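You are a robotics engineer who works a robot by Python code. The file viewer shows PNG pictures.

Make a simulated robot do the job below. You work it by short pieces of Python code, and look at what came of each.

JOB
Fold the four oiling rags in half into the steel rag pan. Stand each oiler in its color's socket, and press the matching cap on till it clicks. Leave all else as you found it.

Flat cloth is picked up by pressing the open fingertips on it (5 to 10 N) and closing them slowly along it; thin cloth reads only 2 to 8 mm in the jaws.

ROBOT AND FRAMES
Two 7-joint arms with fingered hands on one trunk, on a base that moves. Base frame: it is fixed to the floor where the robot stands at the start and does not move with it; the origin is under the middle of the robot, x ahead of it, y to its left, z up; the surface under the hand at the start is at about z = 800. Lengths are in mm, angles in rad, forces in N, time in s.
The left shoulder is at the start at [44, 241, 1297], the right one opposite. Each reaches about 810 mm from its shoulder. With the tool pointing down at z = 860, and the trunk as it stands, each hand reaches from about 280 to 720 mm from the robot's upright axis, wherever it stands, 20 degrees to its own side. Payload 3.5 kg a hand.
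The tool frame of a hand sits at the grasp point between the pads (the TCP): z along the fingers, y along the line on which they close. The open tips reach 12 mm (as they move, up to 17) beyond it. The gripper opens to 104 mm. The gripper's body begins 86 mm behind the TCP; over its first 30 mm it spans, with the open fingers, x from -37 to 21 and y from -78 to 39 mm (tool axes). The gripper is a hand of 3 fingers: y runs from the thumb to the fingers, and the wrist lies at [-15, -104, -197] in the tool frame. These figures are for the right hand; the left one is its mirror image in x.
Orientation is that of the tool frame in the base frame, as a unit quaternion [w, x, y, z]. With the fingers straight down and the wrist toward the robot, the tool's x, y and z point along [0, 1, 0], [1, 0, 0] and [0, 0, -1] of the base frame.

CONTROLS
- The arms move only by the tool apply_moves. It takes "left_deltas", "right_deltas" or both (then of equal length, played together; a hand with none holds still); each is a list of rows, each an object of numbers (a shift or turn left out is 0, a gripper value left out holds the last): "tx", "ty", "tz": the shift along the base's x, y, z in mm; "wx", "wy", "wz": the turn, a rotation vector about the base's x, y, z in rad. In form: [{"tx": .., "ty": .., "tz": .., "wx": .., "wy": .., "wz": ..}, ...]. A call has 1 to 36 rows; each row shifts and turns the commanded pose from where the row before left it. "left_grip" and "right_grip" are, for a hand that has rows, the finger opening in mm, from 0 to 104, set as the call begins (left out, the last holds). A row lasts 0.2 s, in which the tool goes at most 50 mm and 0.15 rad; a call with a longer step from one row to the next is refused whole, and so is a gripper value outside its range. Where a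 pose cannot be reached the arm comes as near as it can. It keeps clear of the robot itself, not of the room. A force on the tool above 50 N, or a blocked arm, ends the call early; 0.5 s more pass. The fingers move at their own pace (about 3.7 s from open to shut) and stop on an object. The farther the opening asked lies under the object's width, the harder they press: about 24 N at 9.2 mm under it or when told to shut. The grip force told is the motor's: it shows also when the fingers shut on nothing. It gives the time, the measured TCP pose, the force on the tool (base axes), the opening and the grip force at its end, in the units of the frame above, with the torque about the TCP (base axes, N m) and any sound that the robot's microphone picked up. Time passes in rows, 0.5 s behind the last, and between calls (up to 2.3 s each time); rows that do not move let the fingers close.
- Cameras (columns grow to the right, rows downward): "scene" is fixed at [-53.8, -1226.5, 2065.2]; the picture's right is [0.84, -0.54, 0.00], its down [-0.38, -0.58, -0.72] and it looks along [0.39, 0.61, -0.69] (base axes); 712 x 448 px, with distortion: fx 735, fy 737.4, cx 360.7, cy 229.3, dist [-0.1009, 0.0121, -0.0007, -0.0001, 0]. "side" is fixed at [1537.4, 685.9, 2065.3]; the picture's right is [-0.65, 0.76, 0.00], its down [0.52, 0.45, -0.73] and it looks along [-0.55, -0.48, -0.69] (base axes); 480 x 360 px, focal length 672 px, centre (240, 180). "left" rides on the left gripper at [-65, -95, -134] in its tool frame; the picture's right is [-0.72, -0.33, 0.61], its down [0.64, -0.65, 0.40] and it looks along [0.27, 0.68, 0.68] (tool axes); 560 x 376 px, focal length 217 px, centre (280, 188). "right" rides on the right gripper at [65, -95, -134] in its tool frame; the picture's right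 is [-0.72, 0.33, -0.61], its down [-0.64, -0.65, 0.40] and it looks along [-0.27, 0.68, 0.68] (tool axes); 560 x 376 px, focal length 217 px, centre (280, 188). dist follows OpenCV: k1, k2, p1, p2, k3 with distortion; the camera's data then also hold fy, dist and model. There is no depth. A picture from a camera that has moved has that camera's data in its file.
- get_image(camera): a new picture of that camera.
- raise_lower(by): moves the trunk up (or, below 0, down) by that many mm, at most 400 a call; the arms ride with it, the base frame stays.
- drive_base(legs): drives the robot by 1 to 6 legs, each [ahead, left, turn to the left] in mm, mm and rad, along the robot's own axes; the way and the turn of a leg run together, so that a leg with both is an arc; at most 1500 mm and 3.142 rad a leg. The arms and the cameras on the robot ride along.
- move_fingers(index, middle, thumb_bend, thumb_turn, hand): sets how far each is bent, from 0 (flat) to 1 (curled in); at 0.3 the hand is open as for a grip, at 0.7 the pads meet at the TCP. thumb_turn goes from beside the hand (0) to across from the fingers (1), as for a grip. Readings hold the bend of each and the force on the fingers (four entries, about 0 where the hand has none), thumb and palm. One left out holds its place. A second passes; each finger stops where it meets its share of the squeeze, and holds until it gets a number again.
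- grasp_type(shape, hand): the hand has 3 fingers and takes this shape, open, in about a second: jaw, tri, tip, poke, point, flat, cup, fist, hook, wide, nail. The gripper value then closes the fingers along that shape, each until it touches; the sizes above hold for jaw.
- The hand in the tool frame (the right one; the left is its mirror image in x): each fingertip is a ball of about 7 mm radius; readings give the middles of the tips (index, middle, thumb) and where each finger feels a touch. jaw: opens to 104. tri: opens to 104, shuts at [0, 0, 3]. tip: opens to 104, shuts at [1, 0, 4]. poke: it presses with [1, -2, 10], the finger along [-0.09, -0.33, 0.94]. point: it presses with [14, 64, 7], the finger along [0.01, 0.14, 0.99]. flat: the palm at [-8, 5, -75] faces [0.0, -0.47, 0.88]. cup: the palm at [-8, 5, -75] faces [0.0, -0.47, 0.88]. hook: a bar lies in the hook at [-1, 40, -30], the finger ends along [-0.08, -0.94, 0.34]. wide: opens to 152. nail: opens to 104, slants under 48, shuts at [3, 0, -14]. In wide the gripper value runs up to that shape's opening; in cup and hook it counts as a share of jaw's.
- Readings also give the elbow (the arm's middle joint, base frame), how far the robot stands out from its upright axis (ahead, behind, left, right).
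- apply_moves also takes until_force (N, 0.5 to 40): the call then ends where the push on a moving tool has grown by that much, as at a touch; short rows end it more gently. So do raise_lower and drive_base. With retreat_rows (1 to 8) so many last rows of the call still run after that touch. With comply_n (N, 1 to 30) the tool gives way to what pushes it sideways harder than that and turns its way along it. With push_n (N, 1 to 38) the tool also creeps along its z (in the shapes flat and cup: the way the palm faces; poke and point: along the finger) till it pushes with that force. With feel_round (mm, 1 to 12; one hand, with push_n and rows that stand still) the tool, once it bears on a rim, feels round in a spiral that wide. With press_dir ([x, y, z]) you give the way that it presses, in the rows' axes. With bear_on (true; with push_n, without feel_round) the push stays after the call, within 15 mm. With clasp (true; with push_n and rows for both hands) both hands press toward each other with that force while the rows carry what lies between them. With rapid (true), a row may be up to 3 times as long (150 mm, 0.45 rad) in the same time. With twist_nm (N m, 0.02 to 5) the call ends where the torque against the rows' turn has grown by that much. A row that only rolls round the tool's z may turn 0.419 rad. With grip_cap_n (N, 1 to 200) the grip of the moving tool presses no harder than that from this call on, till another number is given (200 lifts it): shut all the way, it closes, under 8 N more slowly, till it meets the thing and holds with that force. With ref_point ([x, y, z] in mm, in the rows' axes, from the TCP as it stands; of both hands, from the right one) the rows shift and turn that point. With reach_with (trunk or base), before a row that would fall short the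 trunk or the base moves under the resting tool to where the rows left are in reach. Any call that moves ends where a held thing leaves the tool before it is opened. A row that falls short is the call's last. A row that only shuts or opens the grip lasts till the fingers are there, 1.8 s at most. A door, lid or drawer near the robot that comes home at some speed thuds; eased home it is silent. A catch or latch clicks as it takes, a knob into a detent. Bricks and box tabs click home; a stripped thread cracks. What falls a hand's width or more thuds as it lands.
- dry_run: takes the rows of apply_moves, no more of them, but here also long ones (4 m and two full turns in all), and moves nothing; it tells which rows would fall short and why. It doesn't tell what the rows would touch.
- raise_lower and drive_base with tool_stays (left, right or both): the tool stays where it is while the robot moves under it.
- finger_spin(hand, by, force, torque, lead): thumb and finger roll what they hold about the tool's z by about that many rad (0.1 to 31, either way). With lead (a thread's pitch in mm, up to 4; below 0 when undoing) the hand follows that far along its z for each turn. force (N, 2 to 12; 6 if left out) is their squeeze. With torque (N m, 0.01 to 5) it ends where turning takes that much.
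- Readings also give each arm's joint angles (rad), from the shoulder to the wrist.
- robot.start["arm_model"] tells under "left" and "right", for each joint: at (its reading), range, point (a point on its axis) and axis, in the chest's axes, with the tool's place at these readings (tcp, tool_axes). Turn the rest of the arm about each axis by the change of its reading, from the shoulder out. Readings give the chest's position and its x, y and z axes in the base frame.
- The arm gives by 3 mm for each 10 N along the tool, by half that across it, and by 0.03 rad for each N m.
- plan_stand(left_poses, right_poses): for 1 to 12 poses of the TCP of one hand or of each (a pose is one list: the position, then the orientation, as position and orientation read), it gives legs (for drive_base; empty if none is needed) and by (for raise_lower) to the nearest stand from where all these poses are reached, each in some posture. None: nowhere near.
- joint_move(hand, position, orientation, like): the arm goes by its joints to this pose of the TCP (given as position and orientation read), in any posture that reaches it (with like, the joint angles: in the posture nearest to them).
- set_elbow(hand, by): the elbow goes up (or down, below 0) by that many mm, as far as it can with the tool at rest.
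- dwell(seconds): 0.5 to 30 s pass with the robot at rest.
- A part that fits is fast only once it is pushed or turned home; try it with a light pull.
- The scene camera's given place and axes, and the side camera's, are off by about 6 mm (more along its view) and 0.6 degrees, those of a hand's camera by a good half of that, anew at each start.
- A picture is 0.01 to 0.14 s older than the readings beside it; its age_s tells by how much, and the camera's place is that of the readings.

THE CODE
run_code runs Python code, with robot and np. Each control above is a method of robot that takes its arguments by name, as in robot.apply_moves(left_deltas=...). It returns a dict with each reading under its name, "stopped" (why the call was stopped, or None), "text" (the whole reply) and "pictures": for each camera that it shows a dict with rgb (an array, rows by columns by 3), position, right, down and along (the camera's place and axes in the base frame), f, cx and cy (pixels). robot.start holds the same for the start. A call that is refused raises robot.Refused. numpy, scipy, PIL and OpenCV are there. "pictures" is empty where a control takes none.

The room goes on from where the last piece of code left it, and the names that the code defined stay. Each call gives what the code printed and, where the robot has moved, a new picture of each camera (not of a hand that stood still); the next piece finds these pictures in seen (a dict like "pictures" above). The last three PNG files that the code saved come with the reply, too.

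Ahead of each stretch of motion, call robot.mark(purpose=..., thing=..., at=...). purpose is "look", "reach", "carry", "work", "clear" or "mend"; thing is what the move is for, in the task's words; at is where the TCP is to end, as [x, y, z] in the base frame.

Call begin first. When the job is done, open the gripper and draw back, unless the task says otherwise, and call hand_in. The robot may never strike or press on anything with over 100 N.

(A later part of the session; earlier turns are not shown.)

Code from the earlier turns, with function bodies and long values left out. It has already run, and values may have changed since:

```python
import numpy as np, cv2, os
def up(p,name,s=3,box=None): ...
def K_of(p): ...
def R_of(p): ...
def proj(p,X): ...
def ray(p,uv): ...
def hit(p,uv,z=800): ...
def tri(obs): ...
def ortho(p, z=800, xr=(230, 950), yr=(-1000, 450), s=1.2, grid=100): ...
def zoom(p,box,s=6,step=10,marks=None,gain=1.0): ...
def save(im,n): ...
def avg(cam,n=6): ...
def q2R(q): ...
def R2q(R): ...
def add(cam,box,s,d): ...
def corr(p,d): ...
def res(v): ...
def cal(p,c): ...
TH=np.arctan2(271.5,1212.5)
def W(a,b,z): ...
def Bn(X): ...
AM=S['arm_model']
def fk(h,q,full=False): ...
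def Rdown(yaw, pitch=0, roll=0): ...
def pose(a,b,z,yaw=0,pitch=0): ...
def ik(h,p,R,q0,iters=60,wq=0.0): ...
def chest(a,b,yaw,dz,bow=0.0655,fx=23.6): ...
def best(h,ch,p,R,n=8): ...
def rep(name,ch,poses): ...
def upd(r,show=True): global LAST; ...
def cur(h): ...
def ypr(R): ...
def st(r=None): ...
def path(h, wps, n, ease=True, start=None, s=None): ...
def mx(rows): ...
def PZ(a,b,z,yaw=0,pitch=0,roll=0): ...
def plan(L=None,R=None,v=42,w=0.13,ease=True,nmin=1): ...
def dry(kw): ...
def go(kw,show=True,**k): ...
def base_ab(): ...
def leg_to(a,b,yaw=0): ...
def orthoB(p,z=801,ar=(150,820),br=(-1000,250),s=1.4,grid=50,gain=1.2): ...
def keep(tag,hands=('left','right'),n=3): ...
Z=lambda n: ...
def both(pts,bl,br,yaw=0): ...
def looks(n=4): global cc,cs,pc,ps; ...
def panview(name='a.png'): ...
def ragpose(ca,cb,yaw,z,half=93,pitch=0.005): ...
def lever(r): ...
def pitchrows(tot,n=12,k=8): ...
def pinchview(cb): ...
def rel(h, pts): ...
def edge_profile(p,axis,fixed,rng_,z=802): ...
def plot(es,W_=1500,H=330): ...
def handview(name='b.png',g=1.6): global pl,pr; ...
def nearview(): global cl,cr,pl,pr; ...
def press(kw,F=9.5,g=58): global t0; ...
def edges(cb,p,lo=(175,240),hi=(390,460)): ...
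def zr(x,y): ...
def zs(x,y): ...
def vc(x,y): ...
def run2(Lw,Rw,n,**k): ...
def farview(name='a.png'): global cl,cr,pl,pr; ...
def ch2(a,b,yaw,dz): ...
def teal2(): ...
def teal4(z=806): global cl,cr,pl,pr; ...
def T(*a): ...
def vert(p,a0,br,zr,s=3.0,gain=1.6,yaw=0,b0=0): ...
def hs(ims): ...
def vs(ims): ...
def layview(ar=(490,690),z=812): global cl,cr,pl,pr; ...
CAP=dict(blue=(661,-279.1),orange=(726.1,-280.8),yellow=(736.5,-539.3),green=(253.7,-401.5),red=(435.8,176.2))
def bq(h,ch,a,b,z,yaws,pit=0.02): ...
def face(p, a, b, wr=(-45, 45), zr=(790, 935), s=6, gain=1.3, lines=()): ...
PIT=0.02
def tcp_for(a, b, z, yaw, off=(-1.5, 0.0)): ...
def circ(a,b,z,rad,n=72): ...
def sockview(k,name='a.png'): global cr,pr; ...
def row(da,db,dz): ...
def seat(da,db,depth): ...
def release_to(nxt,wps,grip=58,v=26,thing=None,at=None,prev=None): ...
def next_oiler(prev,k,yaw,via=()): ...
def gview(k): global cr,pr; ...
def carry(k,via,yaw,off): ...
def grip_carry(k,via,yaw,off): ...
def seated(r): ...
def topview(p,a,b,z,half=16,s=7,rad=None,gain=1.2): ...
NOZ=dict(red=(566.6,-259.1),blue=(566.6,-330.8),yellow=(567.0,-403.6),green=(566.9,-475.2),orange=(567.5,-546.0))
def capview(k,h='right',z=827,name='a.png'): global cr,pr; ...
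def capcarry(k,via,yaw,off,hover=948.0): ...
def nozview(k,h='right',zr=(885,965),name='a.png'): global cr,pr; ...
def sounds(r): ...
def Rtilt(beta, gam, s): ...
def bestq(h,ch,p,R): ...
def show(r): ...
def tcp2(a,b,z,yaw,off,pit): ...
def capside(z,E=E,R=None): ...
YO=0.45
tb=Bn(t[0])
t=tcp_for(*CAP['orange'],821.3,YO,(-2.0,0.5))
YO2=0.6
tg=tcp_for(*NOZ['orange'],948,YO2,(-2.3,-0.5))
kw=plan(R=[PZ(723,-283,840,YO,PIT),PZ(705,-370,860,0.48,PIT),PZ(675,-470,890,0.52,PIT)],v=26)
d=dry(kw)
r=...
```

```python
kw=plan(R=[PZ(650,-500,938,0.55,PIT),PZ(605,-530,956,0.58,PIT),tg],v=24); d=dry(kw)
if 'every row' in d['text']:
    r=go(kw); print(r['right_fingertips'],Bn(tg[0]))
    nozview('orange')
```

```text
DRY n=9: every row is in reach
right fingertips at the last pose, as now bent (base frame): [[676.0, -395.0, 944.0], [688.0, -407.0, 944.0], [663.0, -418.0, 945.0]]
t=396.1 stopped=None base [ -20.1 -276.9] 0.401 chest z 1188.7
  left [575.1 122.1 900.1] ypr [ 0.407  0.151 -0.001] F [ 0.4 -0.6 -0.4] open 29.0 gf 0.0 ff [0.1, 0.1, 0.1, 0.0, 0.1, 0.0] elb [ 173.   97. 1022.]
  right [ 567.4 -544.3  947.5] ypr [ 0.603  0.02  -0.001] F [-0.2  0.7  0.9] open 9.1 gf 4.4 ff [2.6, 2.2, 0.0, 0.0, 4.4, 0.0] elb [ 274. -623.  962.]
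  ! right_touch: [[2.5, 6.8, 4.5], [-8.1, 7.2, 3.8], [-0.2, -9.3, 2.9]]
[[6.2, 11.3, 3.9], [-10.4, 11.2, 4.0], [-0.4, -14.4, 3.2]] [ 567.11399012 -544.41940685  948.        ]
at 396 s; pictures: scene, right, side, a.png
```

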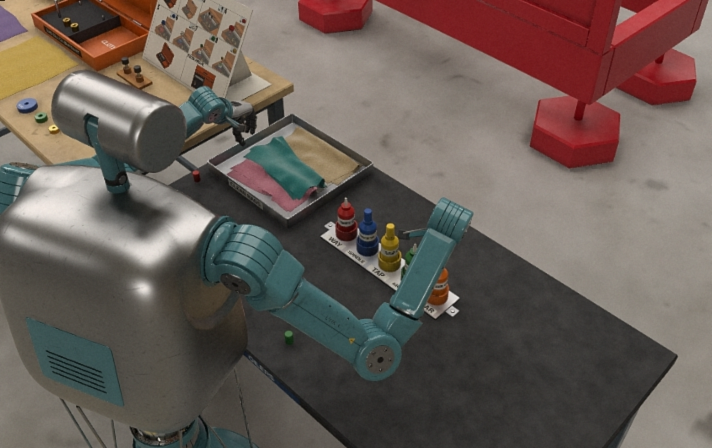

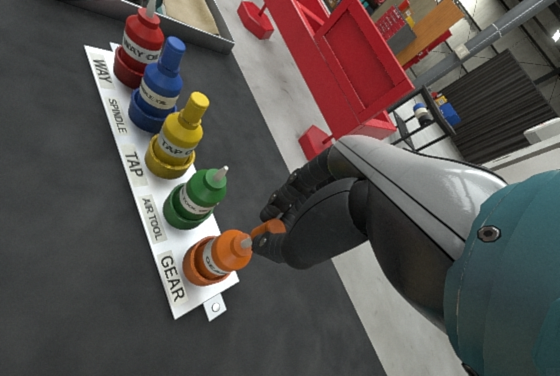

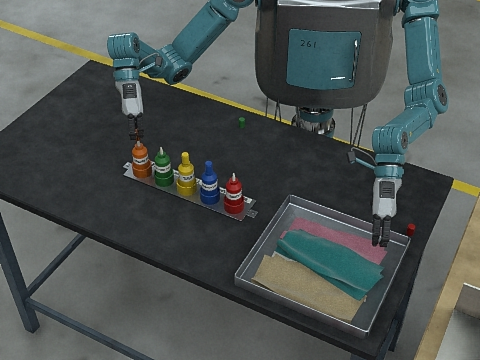

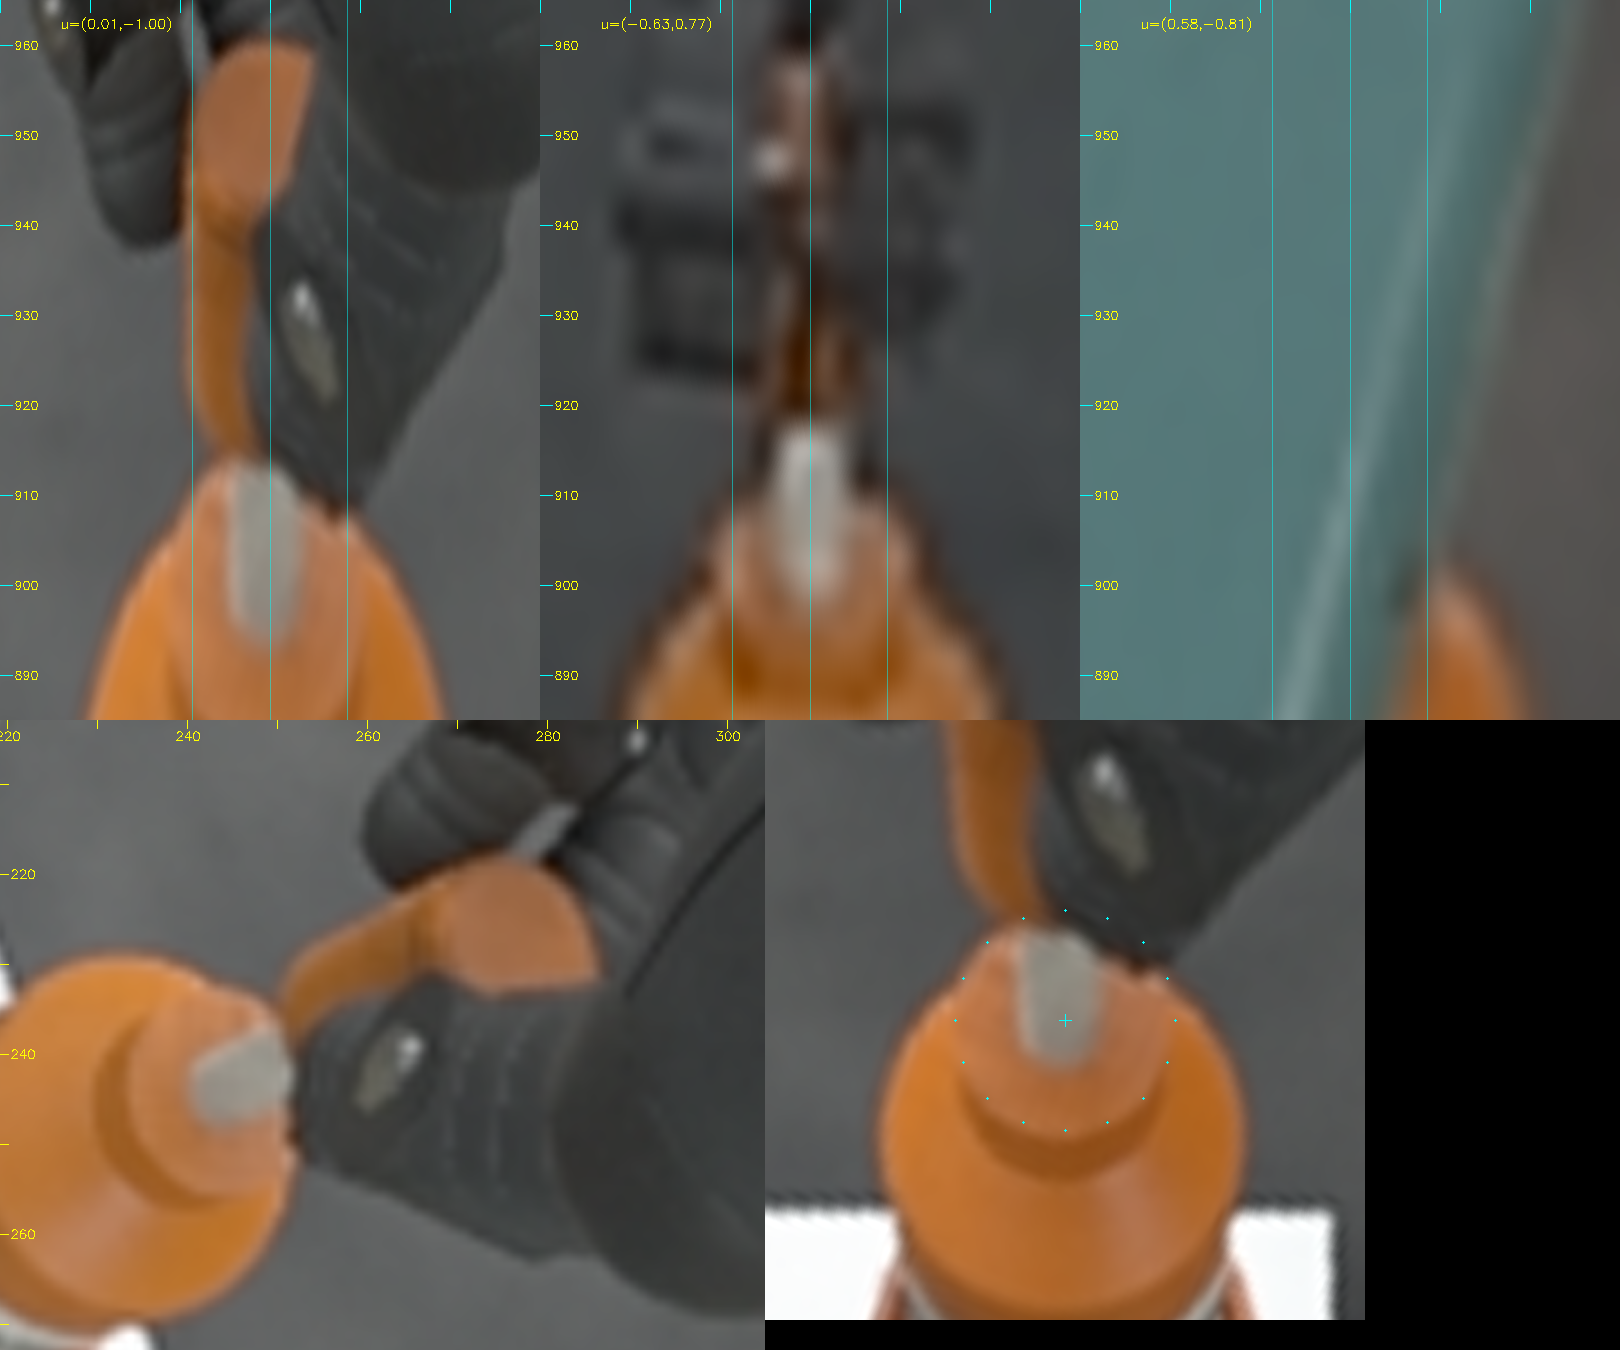

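```python
NOZ['orange']=(567.5,-546.2)
rows=[row(-0.4,0.1,-3)]+[row(0,0,-5)]*3+[row(0,0,-3),row(0,0,-2)]
r=go(dict(right_deltas=rows),until_force=3); print(r['right_fingertips'])
nozview('orange',zr=(875,955))
```

```text
t=397.6 stopped=None base [ -20.1 -276.9] 0.401 chest z 1188.8
  left [575.  122.  900.2] ypr [ 0.407  0.151 -0.001] F [ 0.6 -0.5 -0.3] open 29.0 gf 0.1 ff [0.1, 0.1, 0.0, 0.2, 0.0, 0.1] elb [ 173.   97. 1022.]
  right [ 567.2 -544.7  925.3] ypr [ 0.603  0.02  -0.001] F [-0.6  1.2  3.4] open 9.1 gf 4.3 ff [2.7, 2.0, 0.1, 0.1, 4.8, 0.1] elb [ 262. -620.  954.]
  ! right_touch: [[2.8, 6.3, 3.8], [-8.4, 6.6, 4.0], [0.0, -9.7, 3.2]]
[[6.2, 11.3, 3.9], [-10.4, 11.2, 4.0], [-0.4, -14.4, 3.2]]
at 398 s; pictures: scene, right, side, a.png
```

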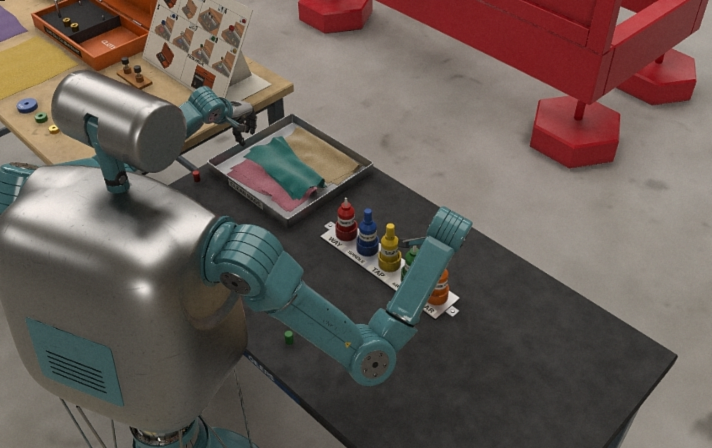

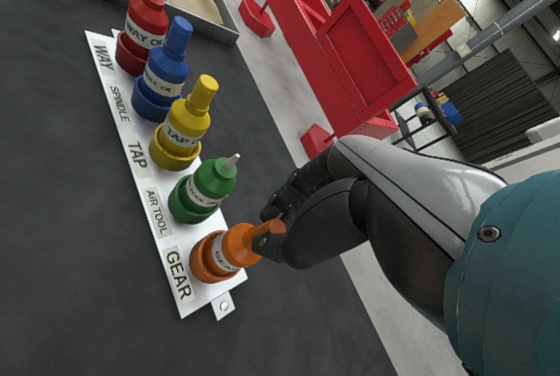

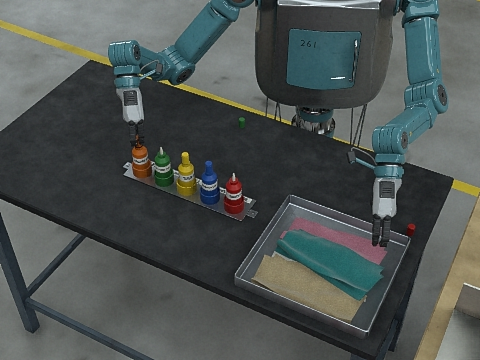

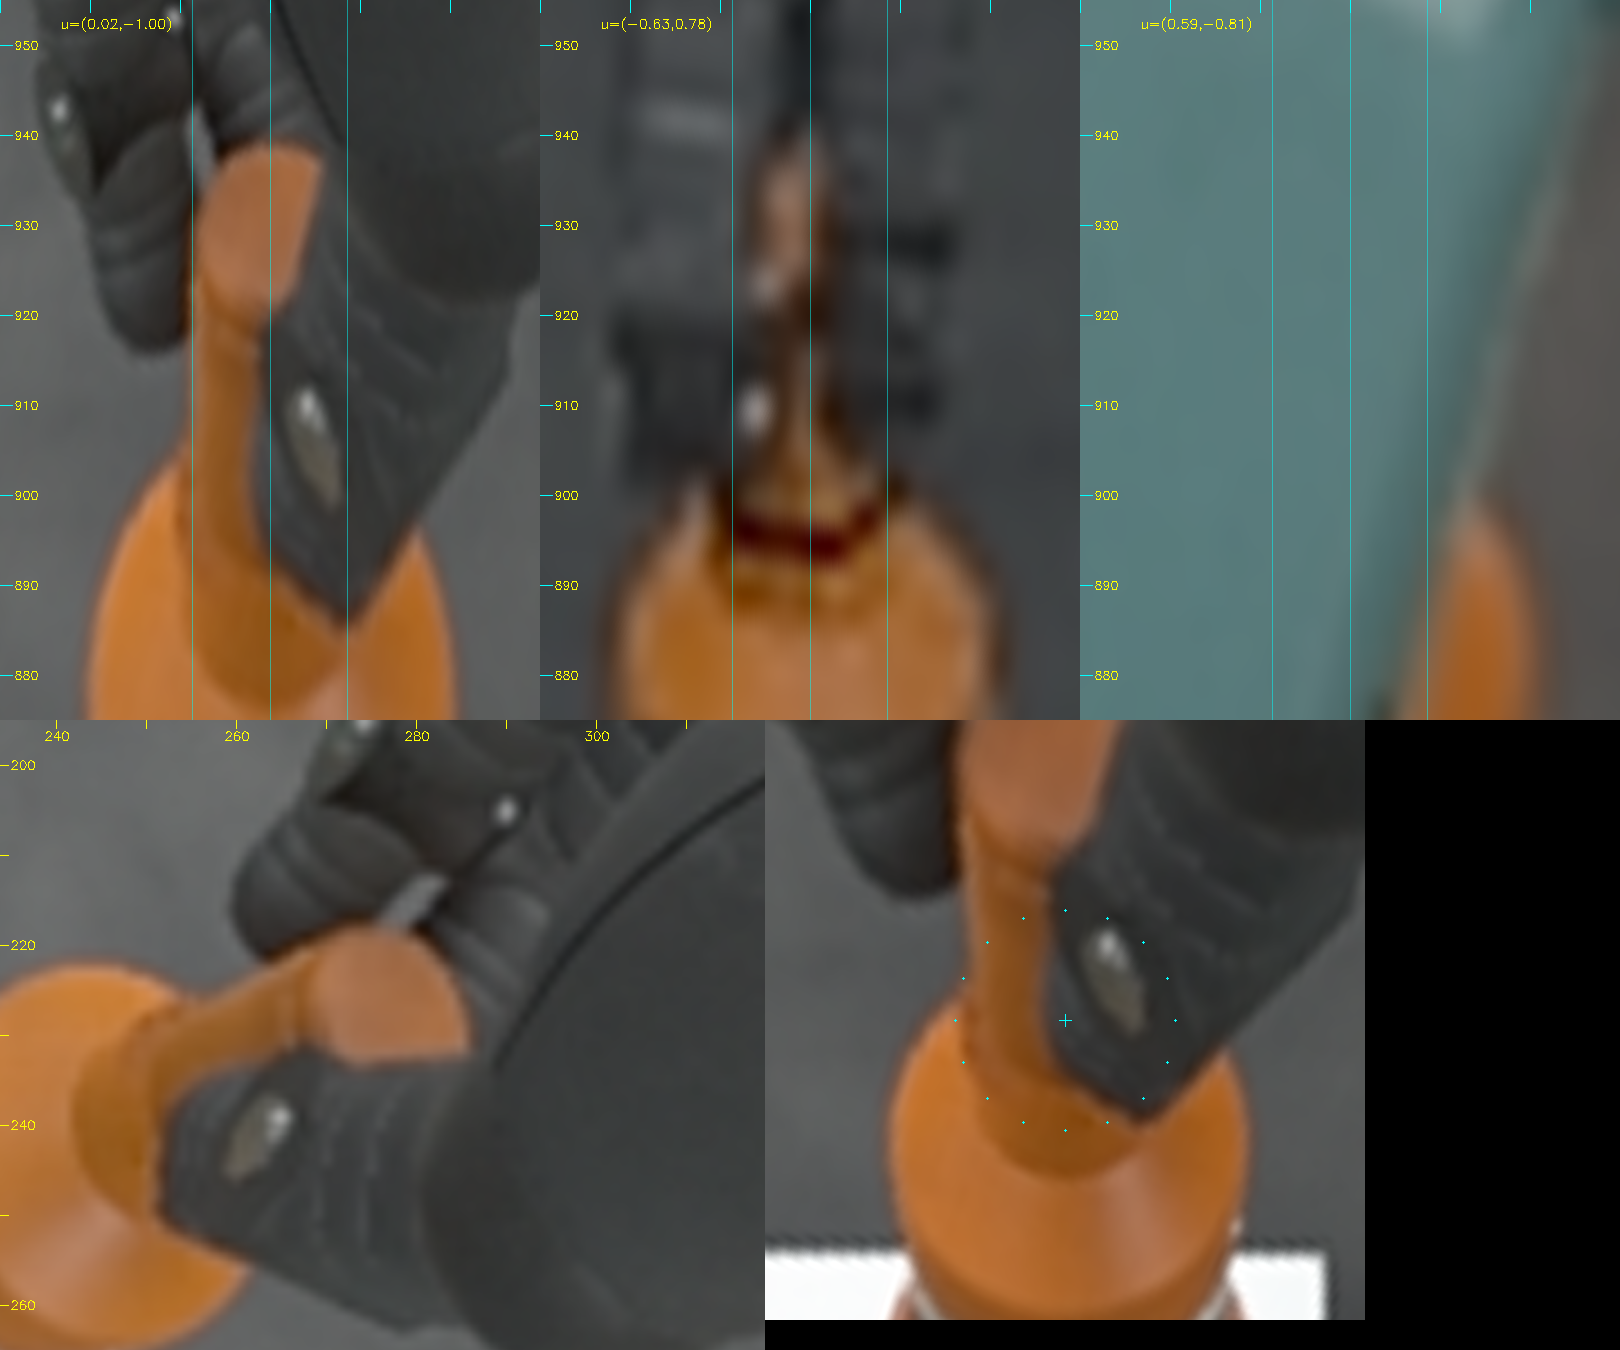

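```python
def prepress(k,yaw,h='right',off=(-2.2,1.5)):
    tgt=tcp_for(*NOZ[k],945.5,yaw,off)
    robot.mark(purpose='work',thing=k+' cap',at=list(tgt[0]-[0,0,5]))
    p0=Bn(cur(h)[0]); dz=946-p0[2]
    r=go({h+'_deltas':Z(1)+[row(0,0,dz*.2),row(0,0,dz*.4),row(0,0,dz*.4)]},**{h+'_grip':22},grip_cap_n=200,show=False)
    kw=plan(**{('R' if h=='right' else 'L'):[tgt]},v=5,nmin=3)
    r=go(kw,**{h+'_grip':0}); print(r[h+'_fingertips'],Bn(tgt[0]).round(1))
    nozview(k,h)
prepress('orange',YO2)
```

```text
t=400.7 stopped=None base [ -20.1 -276.9] 0.401 chest z 1188.7
  left [575.2 122.  900.1] ypr [ 0.407  0.151 -0.001] F [ 0.7 -0.6 -0.2] open 29.0 gf 0.1 ff [0.0, 0.0, 0.1, 0.0, 0.0, 0.0] elb [ 173.   97. 1022.]
  right [ 565.4 -544.7  944.8] ypr [0.603 0.017 0.   ] F [0.5 0.9 0.6] open 0.0 gf 16.0 ff [0.0, 0.0, 0.0, 0.0, 0.0, 0.0] elb [ 270. -624.  961.]
[[5.7, 6.2, 4.6], [-11.3, 5.8, 4.2], [0.1, -5.0, 3.6]] [ 565.  -545.2  945.5]
at 401 s; pictures: scene, right, side, a.png
```

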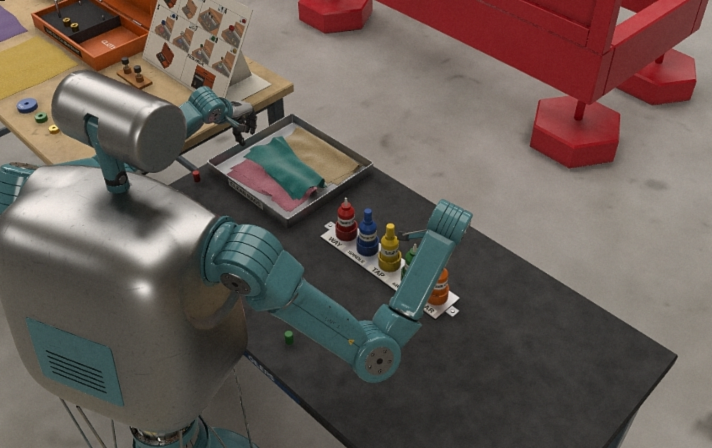

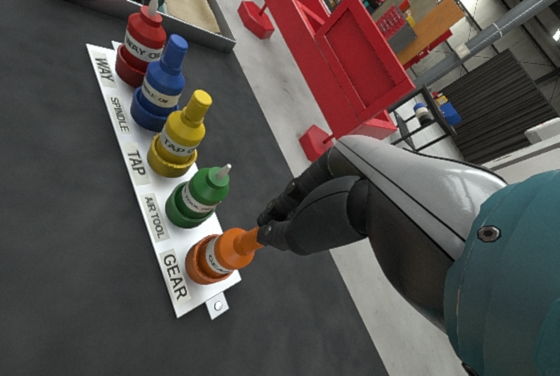

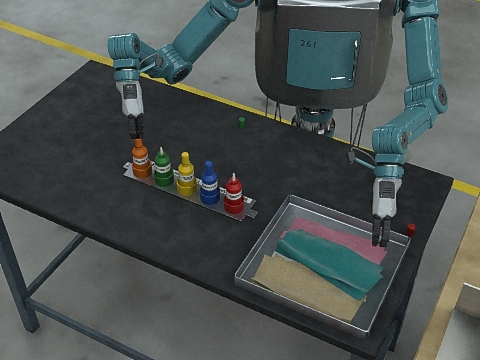

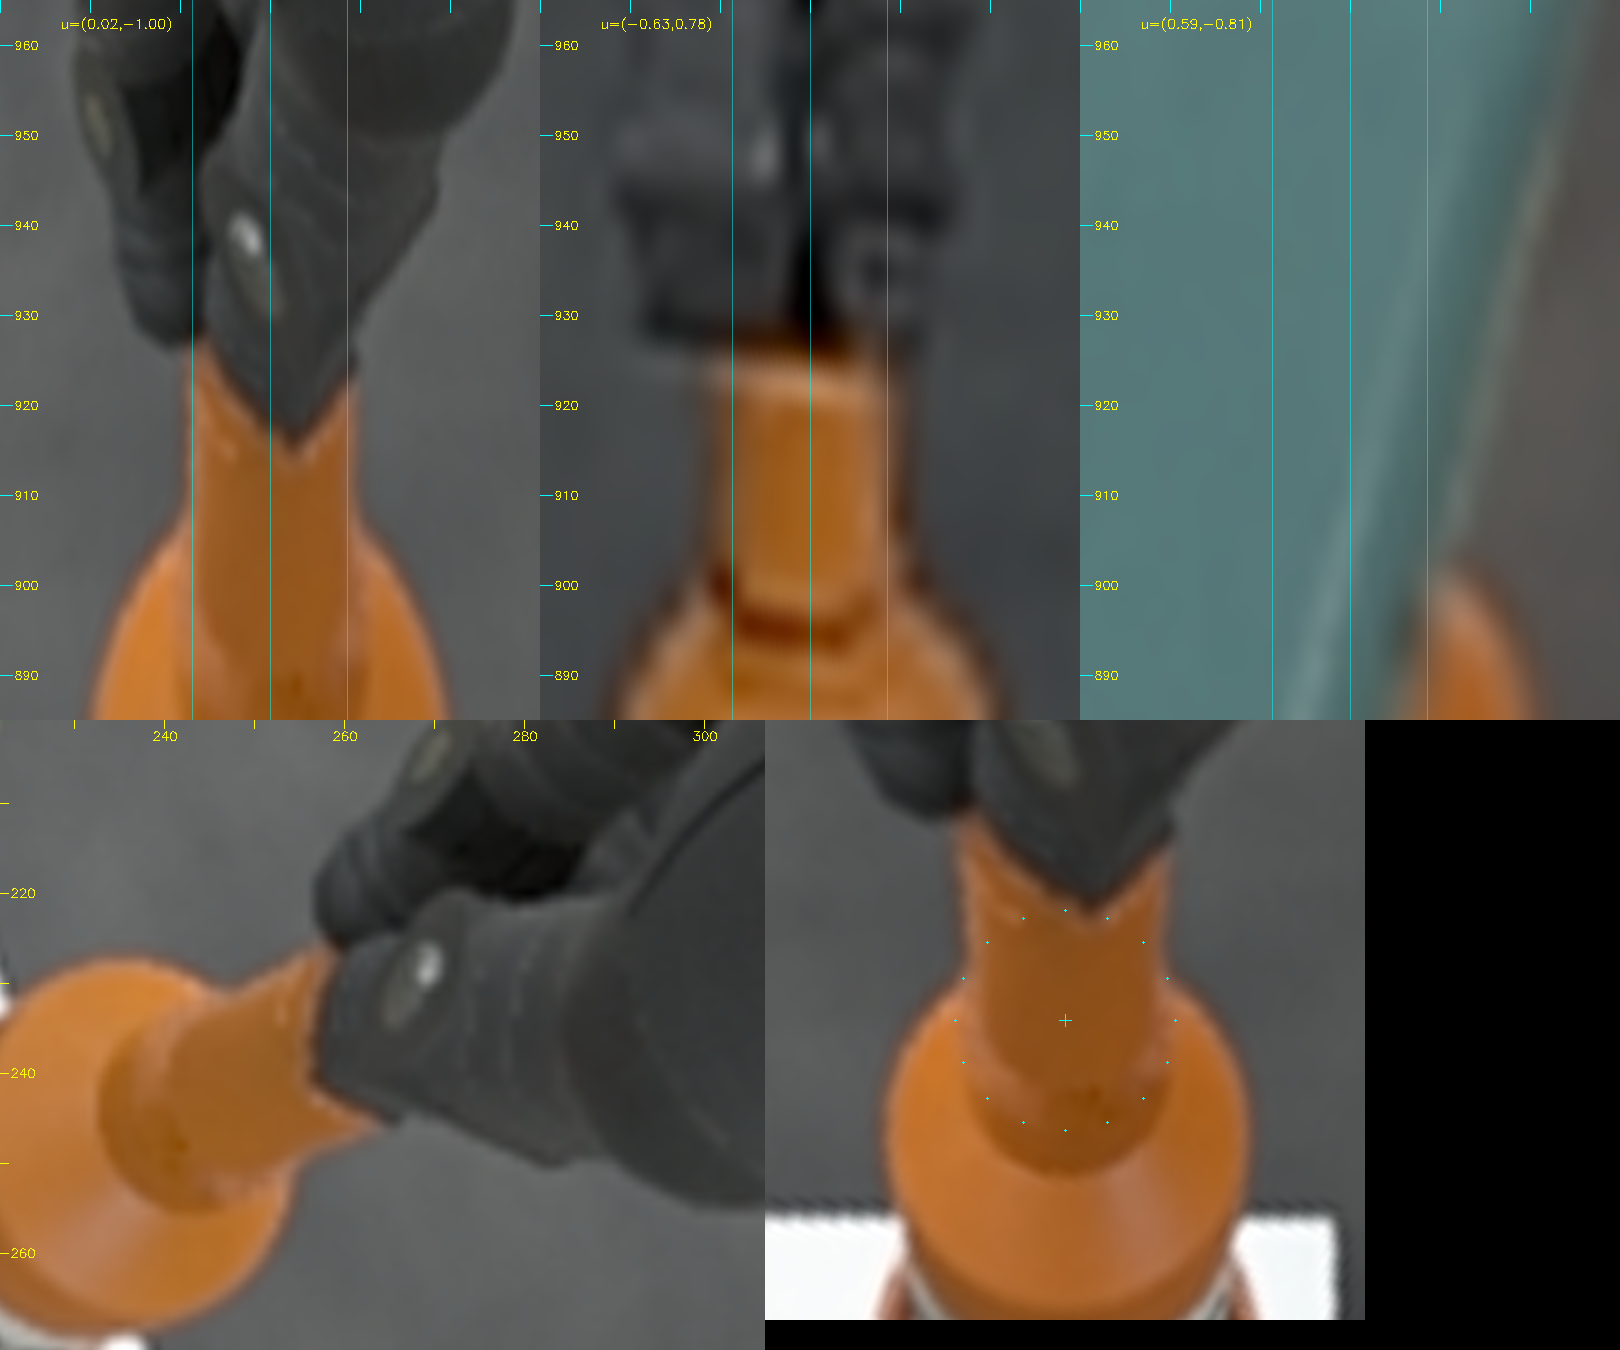

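```python
r=go(dict(right_deltas=Z(8)),push_n=35,press_dir=[0,0,-1]); print(r['right_fingertips'],r.get('heard'))
nozview('orange')
def bestq(h,ch,p,R):
    cp,cr_=ch; pl=cr_.T@(p-cp); Rl=cr_.T@R
    lo,hi=np.array(AM[h]['range']).T; out=[]
    seeds=[np.array([0.4,ab,-0.2,1.6,q5,q6,0.5]) for ab in (0.1,0.5,0.9,1.3) for q5,q6 in ((0.5,-1.2),(-0.7,-0.8),(1.5,-0.9))]
    if h=='left': seeds=[s*np.array([1,1,-1,1,-1,1,-1]) for s in seeds]
    for q0 in seeds:
        q,e=ik(h,pl,Rl,q0)
        if e<2e-3:
            el=cp+cr_@fk(h,q,True)[2][3]
            out.append((np.min(np.minimum(q-lo,hi-q)),q,Bn(el)))
    if not out: return None
    out=[o for o in out if o[2][2]>950] or out
    out.sort(key=lambda t:-t[0]); return out[0]
for stand in [(-60,-200,-0.15,-110),(-60,-200,-0.15,-60),(-70,-160,-0.1,-90)]:
    ch=ch2(*stand); print(stand)
    for h,nm,(a,b,z),ys in [('right','gpick',(254,-401.5,821),(0.6,1.2,1.7)),('right','gplace',(567,-475,945),(0.2,0.7,1.2)),('left','rpick',(436,176,821),(-0.6,0,0.4)),('left','rplace',(567,-259,945),(-0.3,-0.6,-0.9))]:
        for y in ys: print('  ',nm,y,show(bestq(h,ch,W(a,b,z),Rdown(TH+y,0.02))))
```

```text
t=402.8 stopped=None base [ -20.2 -276.9] 0.401 chest z 1188.9
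  left [572.7 123.1 900.9] ypr [ 0.41   0.153 -0.005] F [ 0.9 -0.2 -0.2] open 29.0 gf 0.1 ff [0.0, 0.0, 0.0, 0.0, 0.0, 0.1] elb [ 173.   96. 1022.]
  right [ 564.4 -543.3  939.8] ypr [ 0.602  0.035 -0.008] F [-5.1  3.5 34.9] open 0.0 gf 15.3 ff [23.1, 0.1, 0.0, 0.0, 41.8, 0.0] elb [ 264. -623.  957.]
  ! right_touch: [[0.6, 1.9, 6.8], -, [-3.9, -3.3, 7.0]]
  ! heard: snap
[[5.1, -0.8, 2.6], [-11.1, 1.0, 2.1], [-2.8, -4.7, 2.9]] snap
(-60, -200, -0.15, -110)
   gpick 0.6 0.11 q=[ 0.2  0.9 -0.7  2.4  0.6 -1.1  0.3] el=[ -19. -677.  986.]
   gpick 1.2 0.30 q=[ 0.5  1.  -0.8  2.2  1.2 -1.  -0.5] el=[  18. -692. 1011.]
   gpick 1.7 0.49 q=[ 0.7  0.9 -0.9  2.   1.5 -1.2 -1. ] el=[  65. -683. 1017.]
   gplace 0.2 0.78 q=[ 1.2  0.5 -0.8  1.3  0.8 -1.2  0.2] el=[ 208. -602. 1071.]
   gplace 0.7 0.77 q=[ 1.3  0.4 -0.8  1.   1.2 -1.2 -0.5] el=[ 221. -591. 1086.]
   gplace 1.2 --
   rpick -0.6 0.77 q=[-0.   0.9  0.3  1.7  1.2 -1.1 -0.5] el=[ 76. 262. 996.]
   rpick 0 0.54 q=[-0.   0.6  0.3  2.   0.6 -1.3  0.1] el=[ 58. 210. 944.]
   rpick 0.4 0.47 q=[ 0.   0.5  0.3  2.   0.2 -1.4  0.5] el=[ 69. 170. 919.]
   rplace -0.3 0.42 q=[ 1.1  0.  -0.7  1.4  0.3 -1.5  0.5] el=[ 297.  -23. 1025.]
   rplace -0.6 0.49 q=[ 1.1  0.1 -0.7  1.3  0.5 -1.4  0.2] el=[ 305.   -2. 1032.]
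   rplace -0.9 0.53 q=[ 1.2  0.1 -0.7  1.2  0.8 -1.3 -0.1] el=[ 314.    9. 1045.]
(-60, -200, -0.15, -60)
   gpick 0.6 0.28 q=[ 0.2  0.9 -0.8  2.2  0.5 -1.   0.3] el=[ -31. -666. 1028.]
   gpick 1.2 0.47 q=[ 0.3  0.8 -0.7  2.   1.1 -1.  -0.6] el=[  -0. -668. 1033.]
   gpick 1.7 0.66 q=[ 0.6  0.8 -0.9  1.9  1.4 -1.2 -1.2] el=[  49. -659. 1039.]
   gplace 0.2 0.82 q=[ 1.1  0.4 -0.9  1.2  0.8 -1.1  0.2] el=[ 196. -586. 1106.]
   gplace 0.7 0.75 q=[ 1.2  0.4 -0.8  0.8  1.2 -1.1 -0.6] el=[ 215. -571. 1126.]
   gplace 1.2 --
   rpick -0.6 0.93 q=[ 0.   0.8  0.2  1.6  1.2 -1.  -0.6] el=[  75.  244. 1026.]
   rpick 0 0.69 q=[-0.   0.6  0.3  1.8  0.5 -1.1  0.1] el=[ 50. 195. 983.]
   rpick 0.4 0.63 q=[ 0.   0.4  0.2  1.9  0.1 -1.3  0.5] el=[ 56. 153. 961.]
   rplace -0.3 0.40 q=[ 1.  -0.  -0.7  1.2  0.2 -1.4  0.5] el=[ 275.  -25. 1062.]
   rplace -0.6 0.47 q=[ 1.   0.1 -0.7  1.2  0.5 -1.3  0.2] el=[ 284.   -6. 1069.]
   rplace -0.9 0.50 q=[ 1.1  0.1 -0.7  1.1  0.8 -1.2 -0.2] el=[ 294.    3. 1085.]
(-70, -160, -0.1, -90)
   gpick 0.6 0.20 q=[ 0.1  1.  -0.5  2.3  0.6 -0.9  0.2] el=[ -39. -657. 1037.]
   gpick 1.2 0.40 q=[ 0.4  1.1 -0.8  2.1  1.3 -0.9 -0.6] el=[   6. -671. 1064.]
   gpick 1.7 0.59 q=[ 0.6  1.  -0.9  1.9  1.6 -1.2 -1.2] el=[  50. -657. 1055.]
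   gplace 0.2 0.85 q=[ 1.2  0.6 -0.8  1.2  0.9 -1.2  0.1] el=[ 195. -571. 1087.]
   gplace 0.7 0.79 q=[ 1.3  0.5 -0.7  0.9  1.3 -1.2 -0.7] el=[ 216. -554. 1107.]
   gplace 1.2 --
   rpick -0.6 0.81 q=[ 0.2  0.8 -0.   1.7  1.1 -1.1 -0.4] el=[  79.  292. 1005.]
   rpick 0 0.60 q=[ 0.1  0.6  0.1  1.9  0.5 -1.2  0.3] el=[ 59. 244. 959.]
   rpick 0.4 0.56 q=[ 0.2  0.4  0.   2.   0.1 -1.4  0.6] el=[ 67. 197. 934.]
   rplace -0.3 0.23 q=[ 1.2 -0.2 -0.7  1.   0.2 -1.3  0.5] el=[ 273.  -23. 1073.]
   rplace -0.6 0.29 q=[ 1.2 -0.1 -0.7  1.   0.5 -1.2  0.2] el=[ 282.   -5. 1077.]
   rplace -0.9 0.31 q=[ 1.2 -0.1 -0.7  0.9  0.7 -1.2 -0.2] el=[2.910e+02 1.000e+00 1.093e+03]
at 403 s; pictures: scene, right, side, a.png
```

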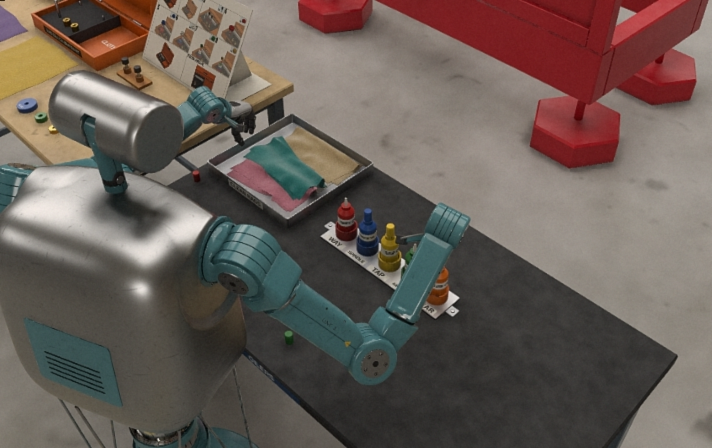

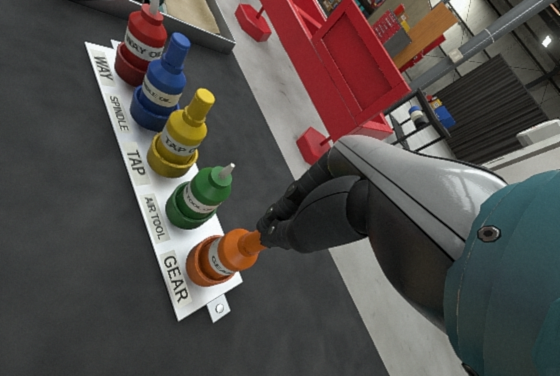

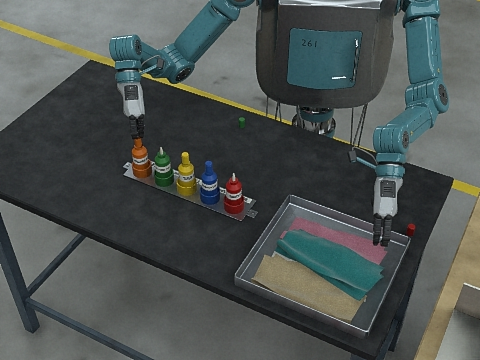

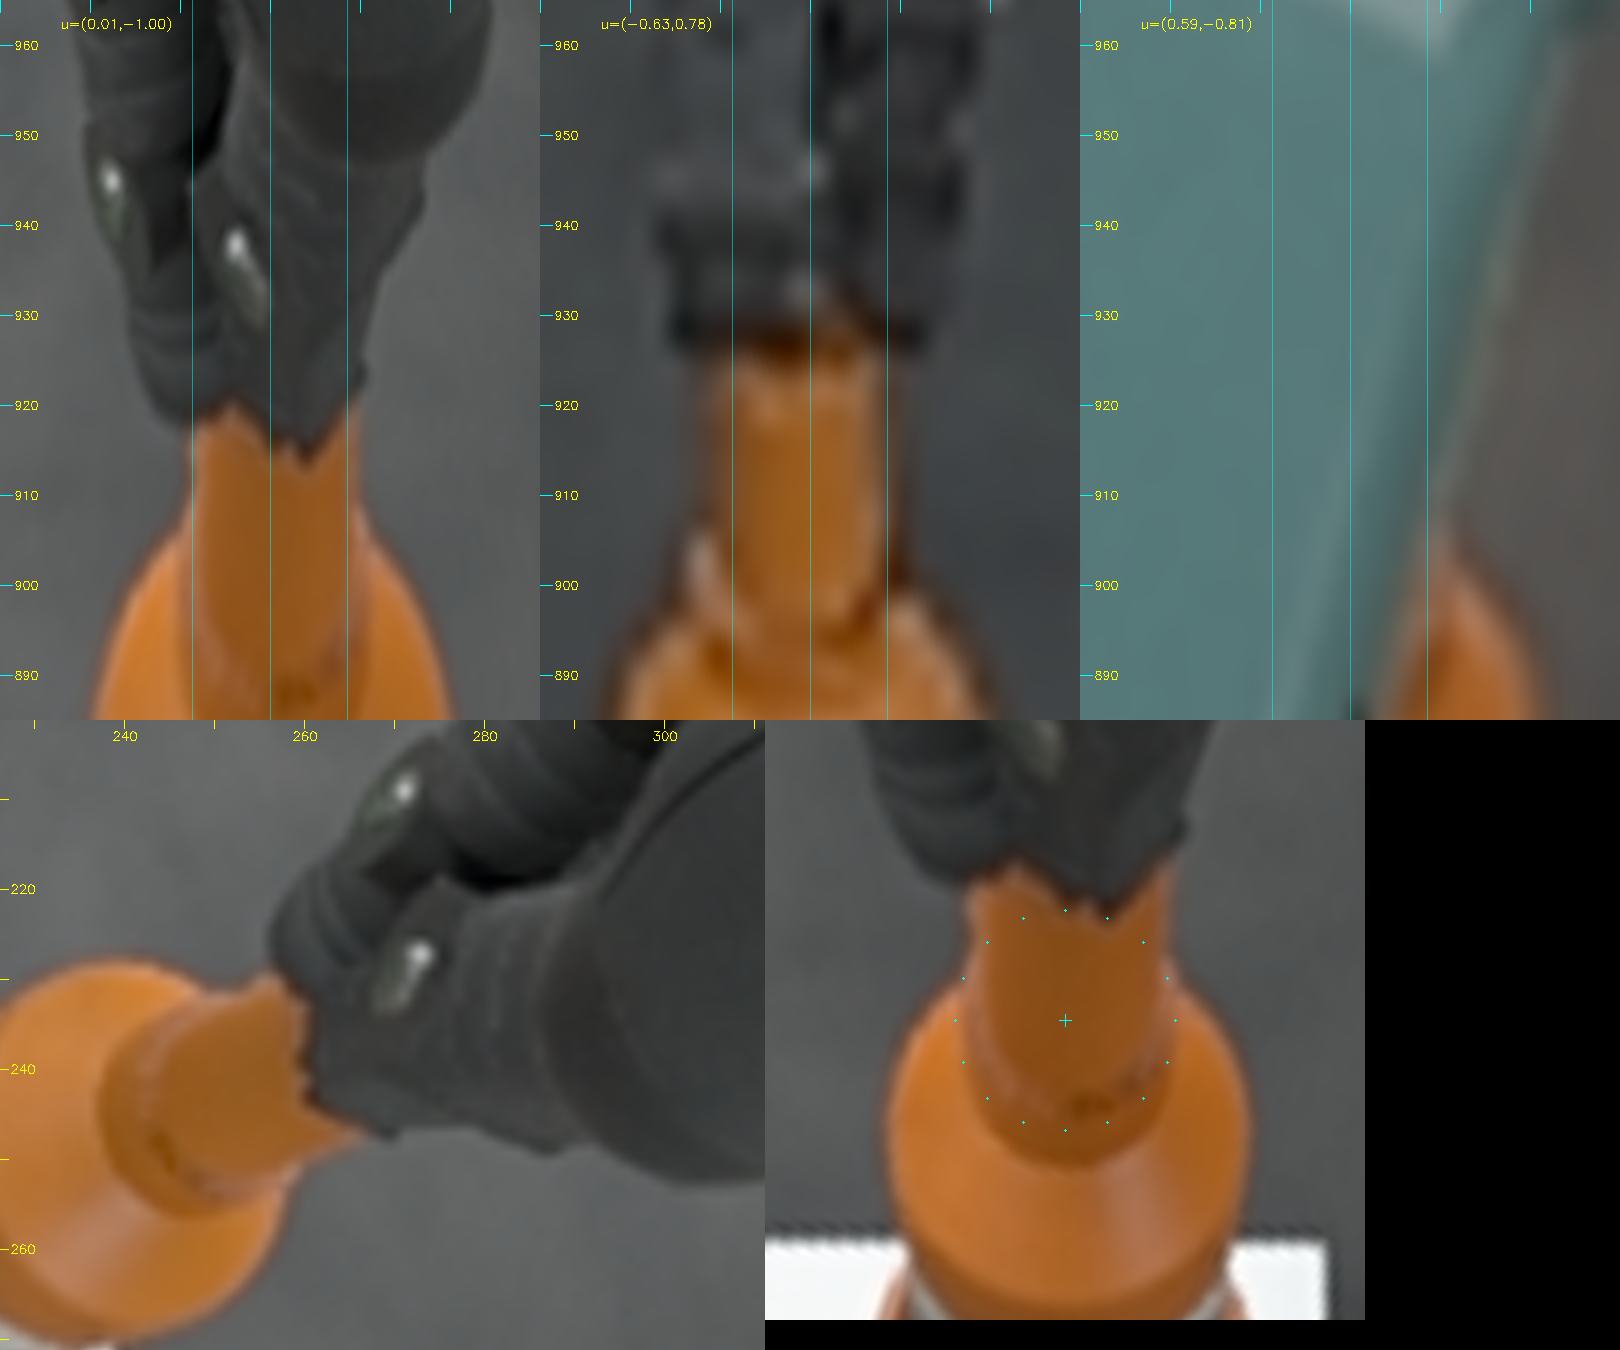

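```python
robot.mark(purpose='clear',thing='orange cap',at=list(cur('right')[0]+[0,0,64]))
r=go(dict(right_deltas=[row(0,0,8),row(0,0,10),row(0,0,12)]),show=False)
r=upd(robot.raise_lower(by=50))
robot.mark(purpose='reach',thing='green cap and red cap',at=list(W(*CAP['green'],821.5)))
leg=leg_to(-60,-200,-0.15); print(leg)
r=upd(robot.drive_base(legs=[leg],tool_stays='left'))
print(r['right_joint angles'],r['left_joint angles'])
```

```text
t=405.3 stopped=None base [ -20.1 -276.9] 0.401 chest z 1238.3
  left [575.4 122.4 948.8] ypr [ 0.407  0.15  -0.002] F [ 1.  -0.9 -0.4] open 29.0 gf 0.1 ff [0.0, 0.0, 0.1, 0.0, 0.0, 0.1] elb [ 175.   58. 1070.]
  right [ 565.3 -544.3 1001.5] ypr [0.601 0.016 0.004] F [-0.1  0.9  0.8] open 0.0 gf 2.5 ff [0.1, 0.0, 0.0, 0.0, 0.1, 0.0] elb [ 252. -683. 1055.]
[-30.363850659019988, 82.32420052480569, -0.5507161107436591]
t=410.6 stopped=None base [ -62.5 -194.4] -0.147 chest z 1238.4
  left [575.9 122.4 949.6] ypr [ 0.41   0.154 -0.003] F [ 0.9 -0.3 -0.4] open 29.0 gf 0.1 ff [0.0, 0.0, 0.0, 0.1, 0.0, 0.0] elb [ 200.  126. 1003.]
  right [ 296.1 -733.5 1002.3] ypr [0.048 0.019 0.002] F [0.4 0.5 0.6] open 0.0 gf 3.1 ff [0.0, 0.0, 0.0, 0.1, 0.0, 0.0] elb [ -43. -686. 1055.]
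[0.14, 0.881, 0.471, 1.887, 1.091, -1.517, -0.195] [0.583, 0.401, -0.026, 1.669, -0.002, -1.447, 0.529]
at 411 s; pictures: scene, right, left, side
```

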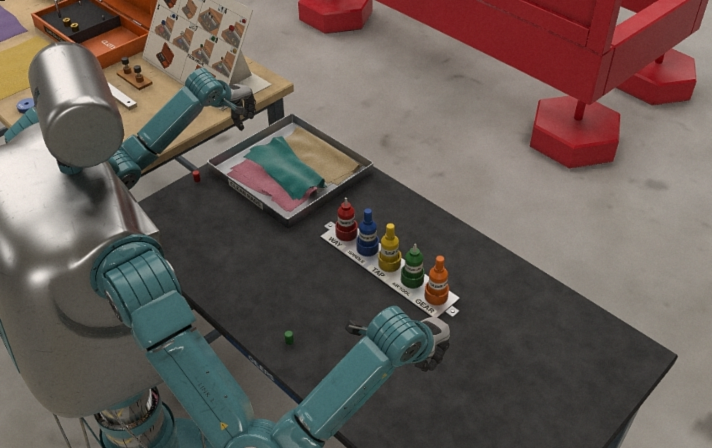

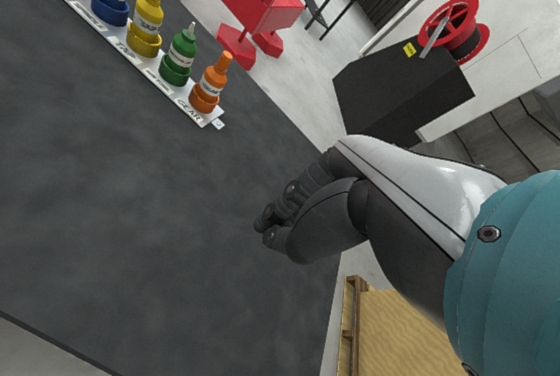

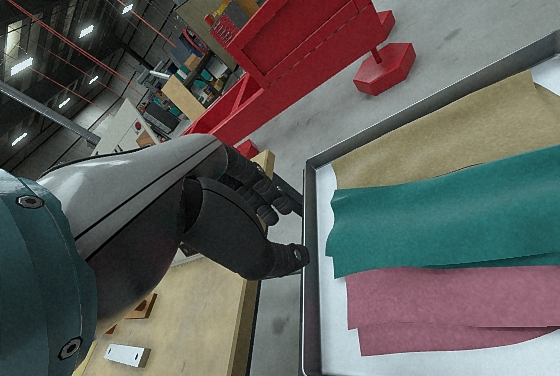

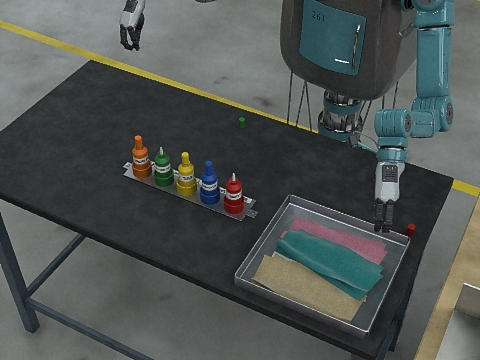

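```python
YG=0.9; YR=-0.35
tG=tcp_for(*CAP['green'],821.3,YG,(-2.0,0.0)); tR=tcp_for(*CAP['red'],821.3,YR,(2.0,0.0))
g=Bn(tG[0]); q=Bn(tR[0])
kw=plan(R=[PZ(262,-470,915,0.72,PIT),PZ(g[0],g[1],852,YG,PIT)],L=[PZ(470,163,930,-0.15,0.05),PZ(q[0]+1,q[1],890,YR,PIT),PZ(q[0],q[1],860,YR,PIT)],v=34); d=dry(kw)
if 'every row' in d['text']:
    r=go(kw,right_grip=32,left_grip=32); print(r['right_fingertips'],r['left_fingertips'])
    capview('green',name='a.png'); capview('red','left',name='b.png')
```

```text
DRY n=14: every row is in reach
left fingertips at the last pose, as now bent (base frame): [[407.0, 256.0, 857.0], [410.0, 273.0, 857.0], [364.0, 268.0, 857.0]]
right fingertips at the last pose, as now bent (base frame): [[326.0, -333.0, 850.0], [345.0, -336.0, 849.0], [335.0, -342.0, 851.0]]
t=413.8 stopped=None base [ -62.5 -194.4] -0.147 chest z 1238.2
  left [434.9 174.7 860.3] ypr [-0.348  0.02  -0.002] F [ 0.5 -0.1 -0.3] open 31.0 gf 0.1 ff [0.0, 0.1, 0.0, 0.1, 0.0, 0.0] elb [ 64. 218. 998.]
  right [ 251.7 -399.3  851.7] ypr [ 0.901  0.023 -0.001] F [0.8 0.6 0.9] open 30.6 gf 0.0 ff [0.0, 0.0, 0.0, 0.0, 0.0, 0.0] elb [ -55. -593.  973.]
[[6.4, 22.4, 4.4], [-11.1, 22.8, 3.6], [0.0, -23.9, 3.1]] [[-6.1, 23.3, 4.0], [11.1, 23.1, 3.8], [0.2, -23.9, 2.7]]
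at 414 s; pictures: scene, right, left, side, a.png, b.png
```

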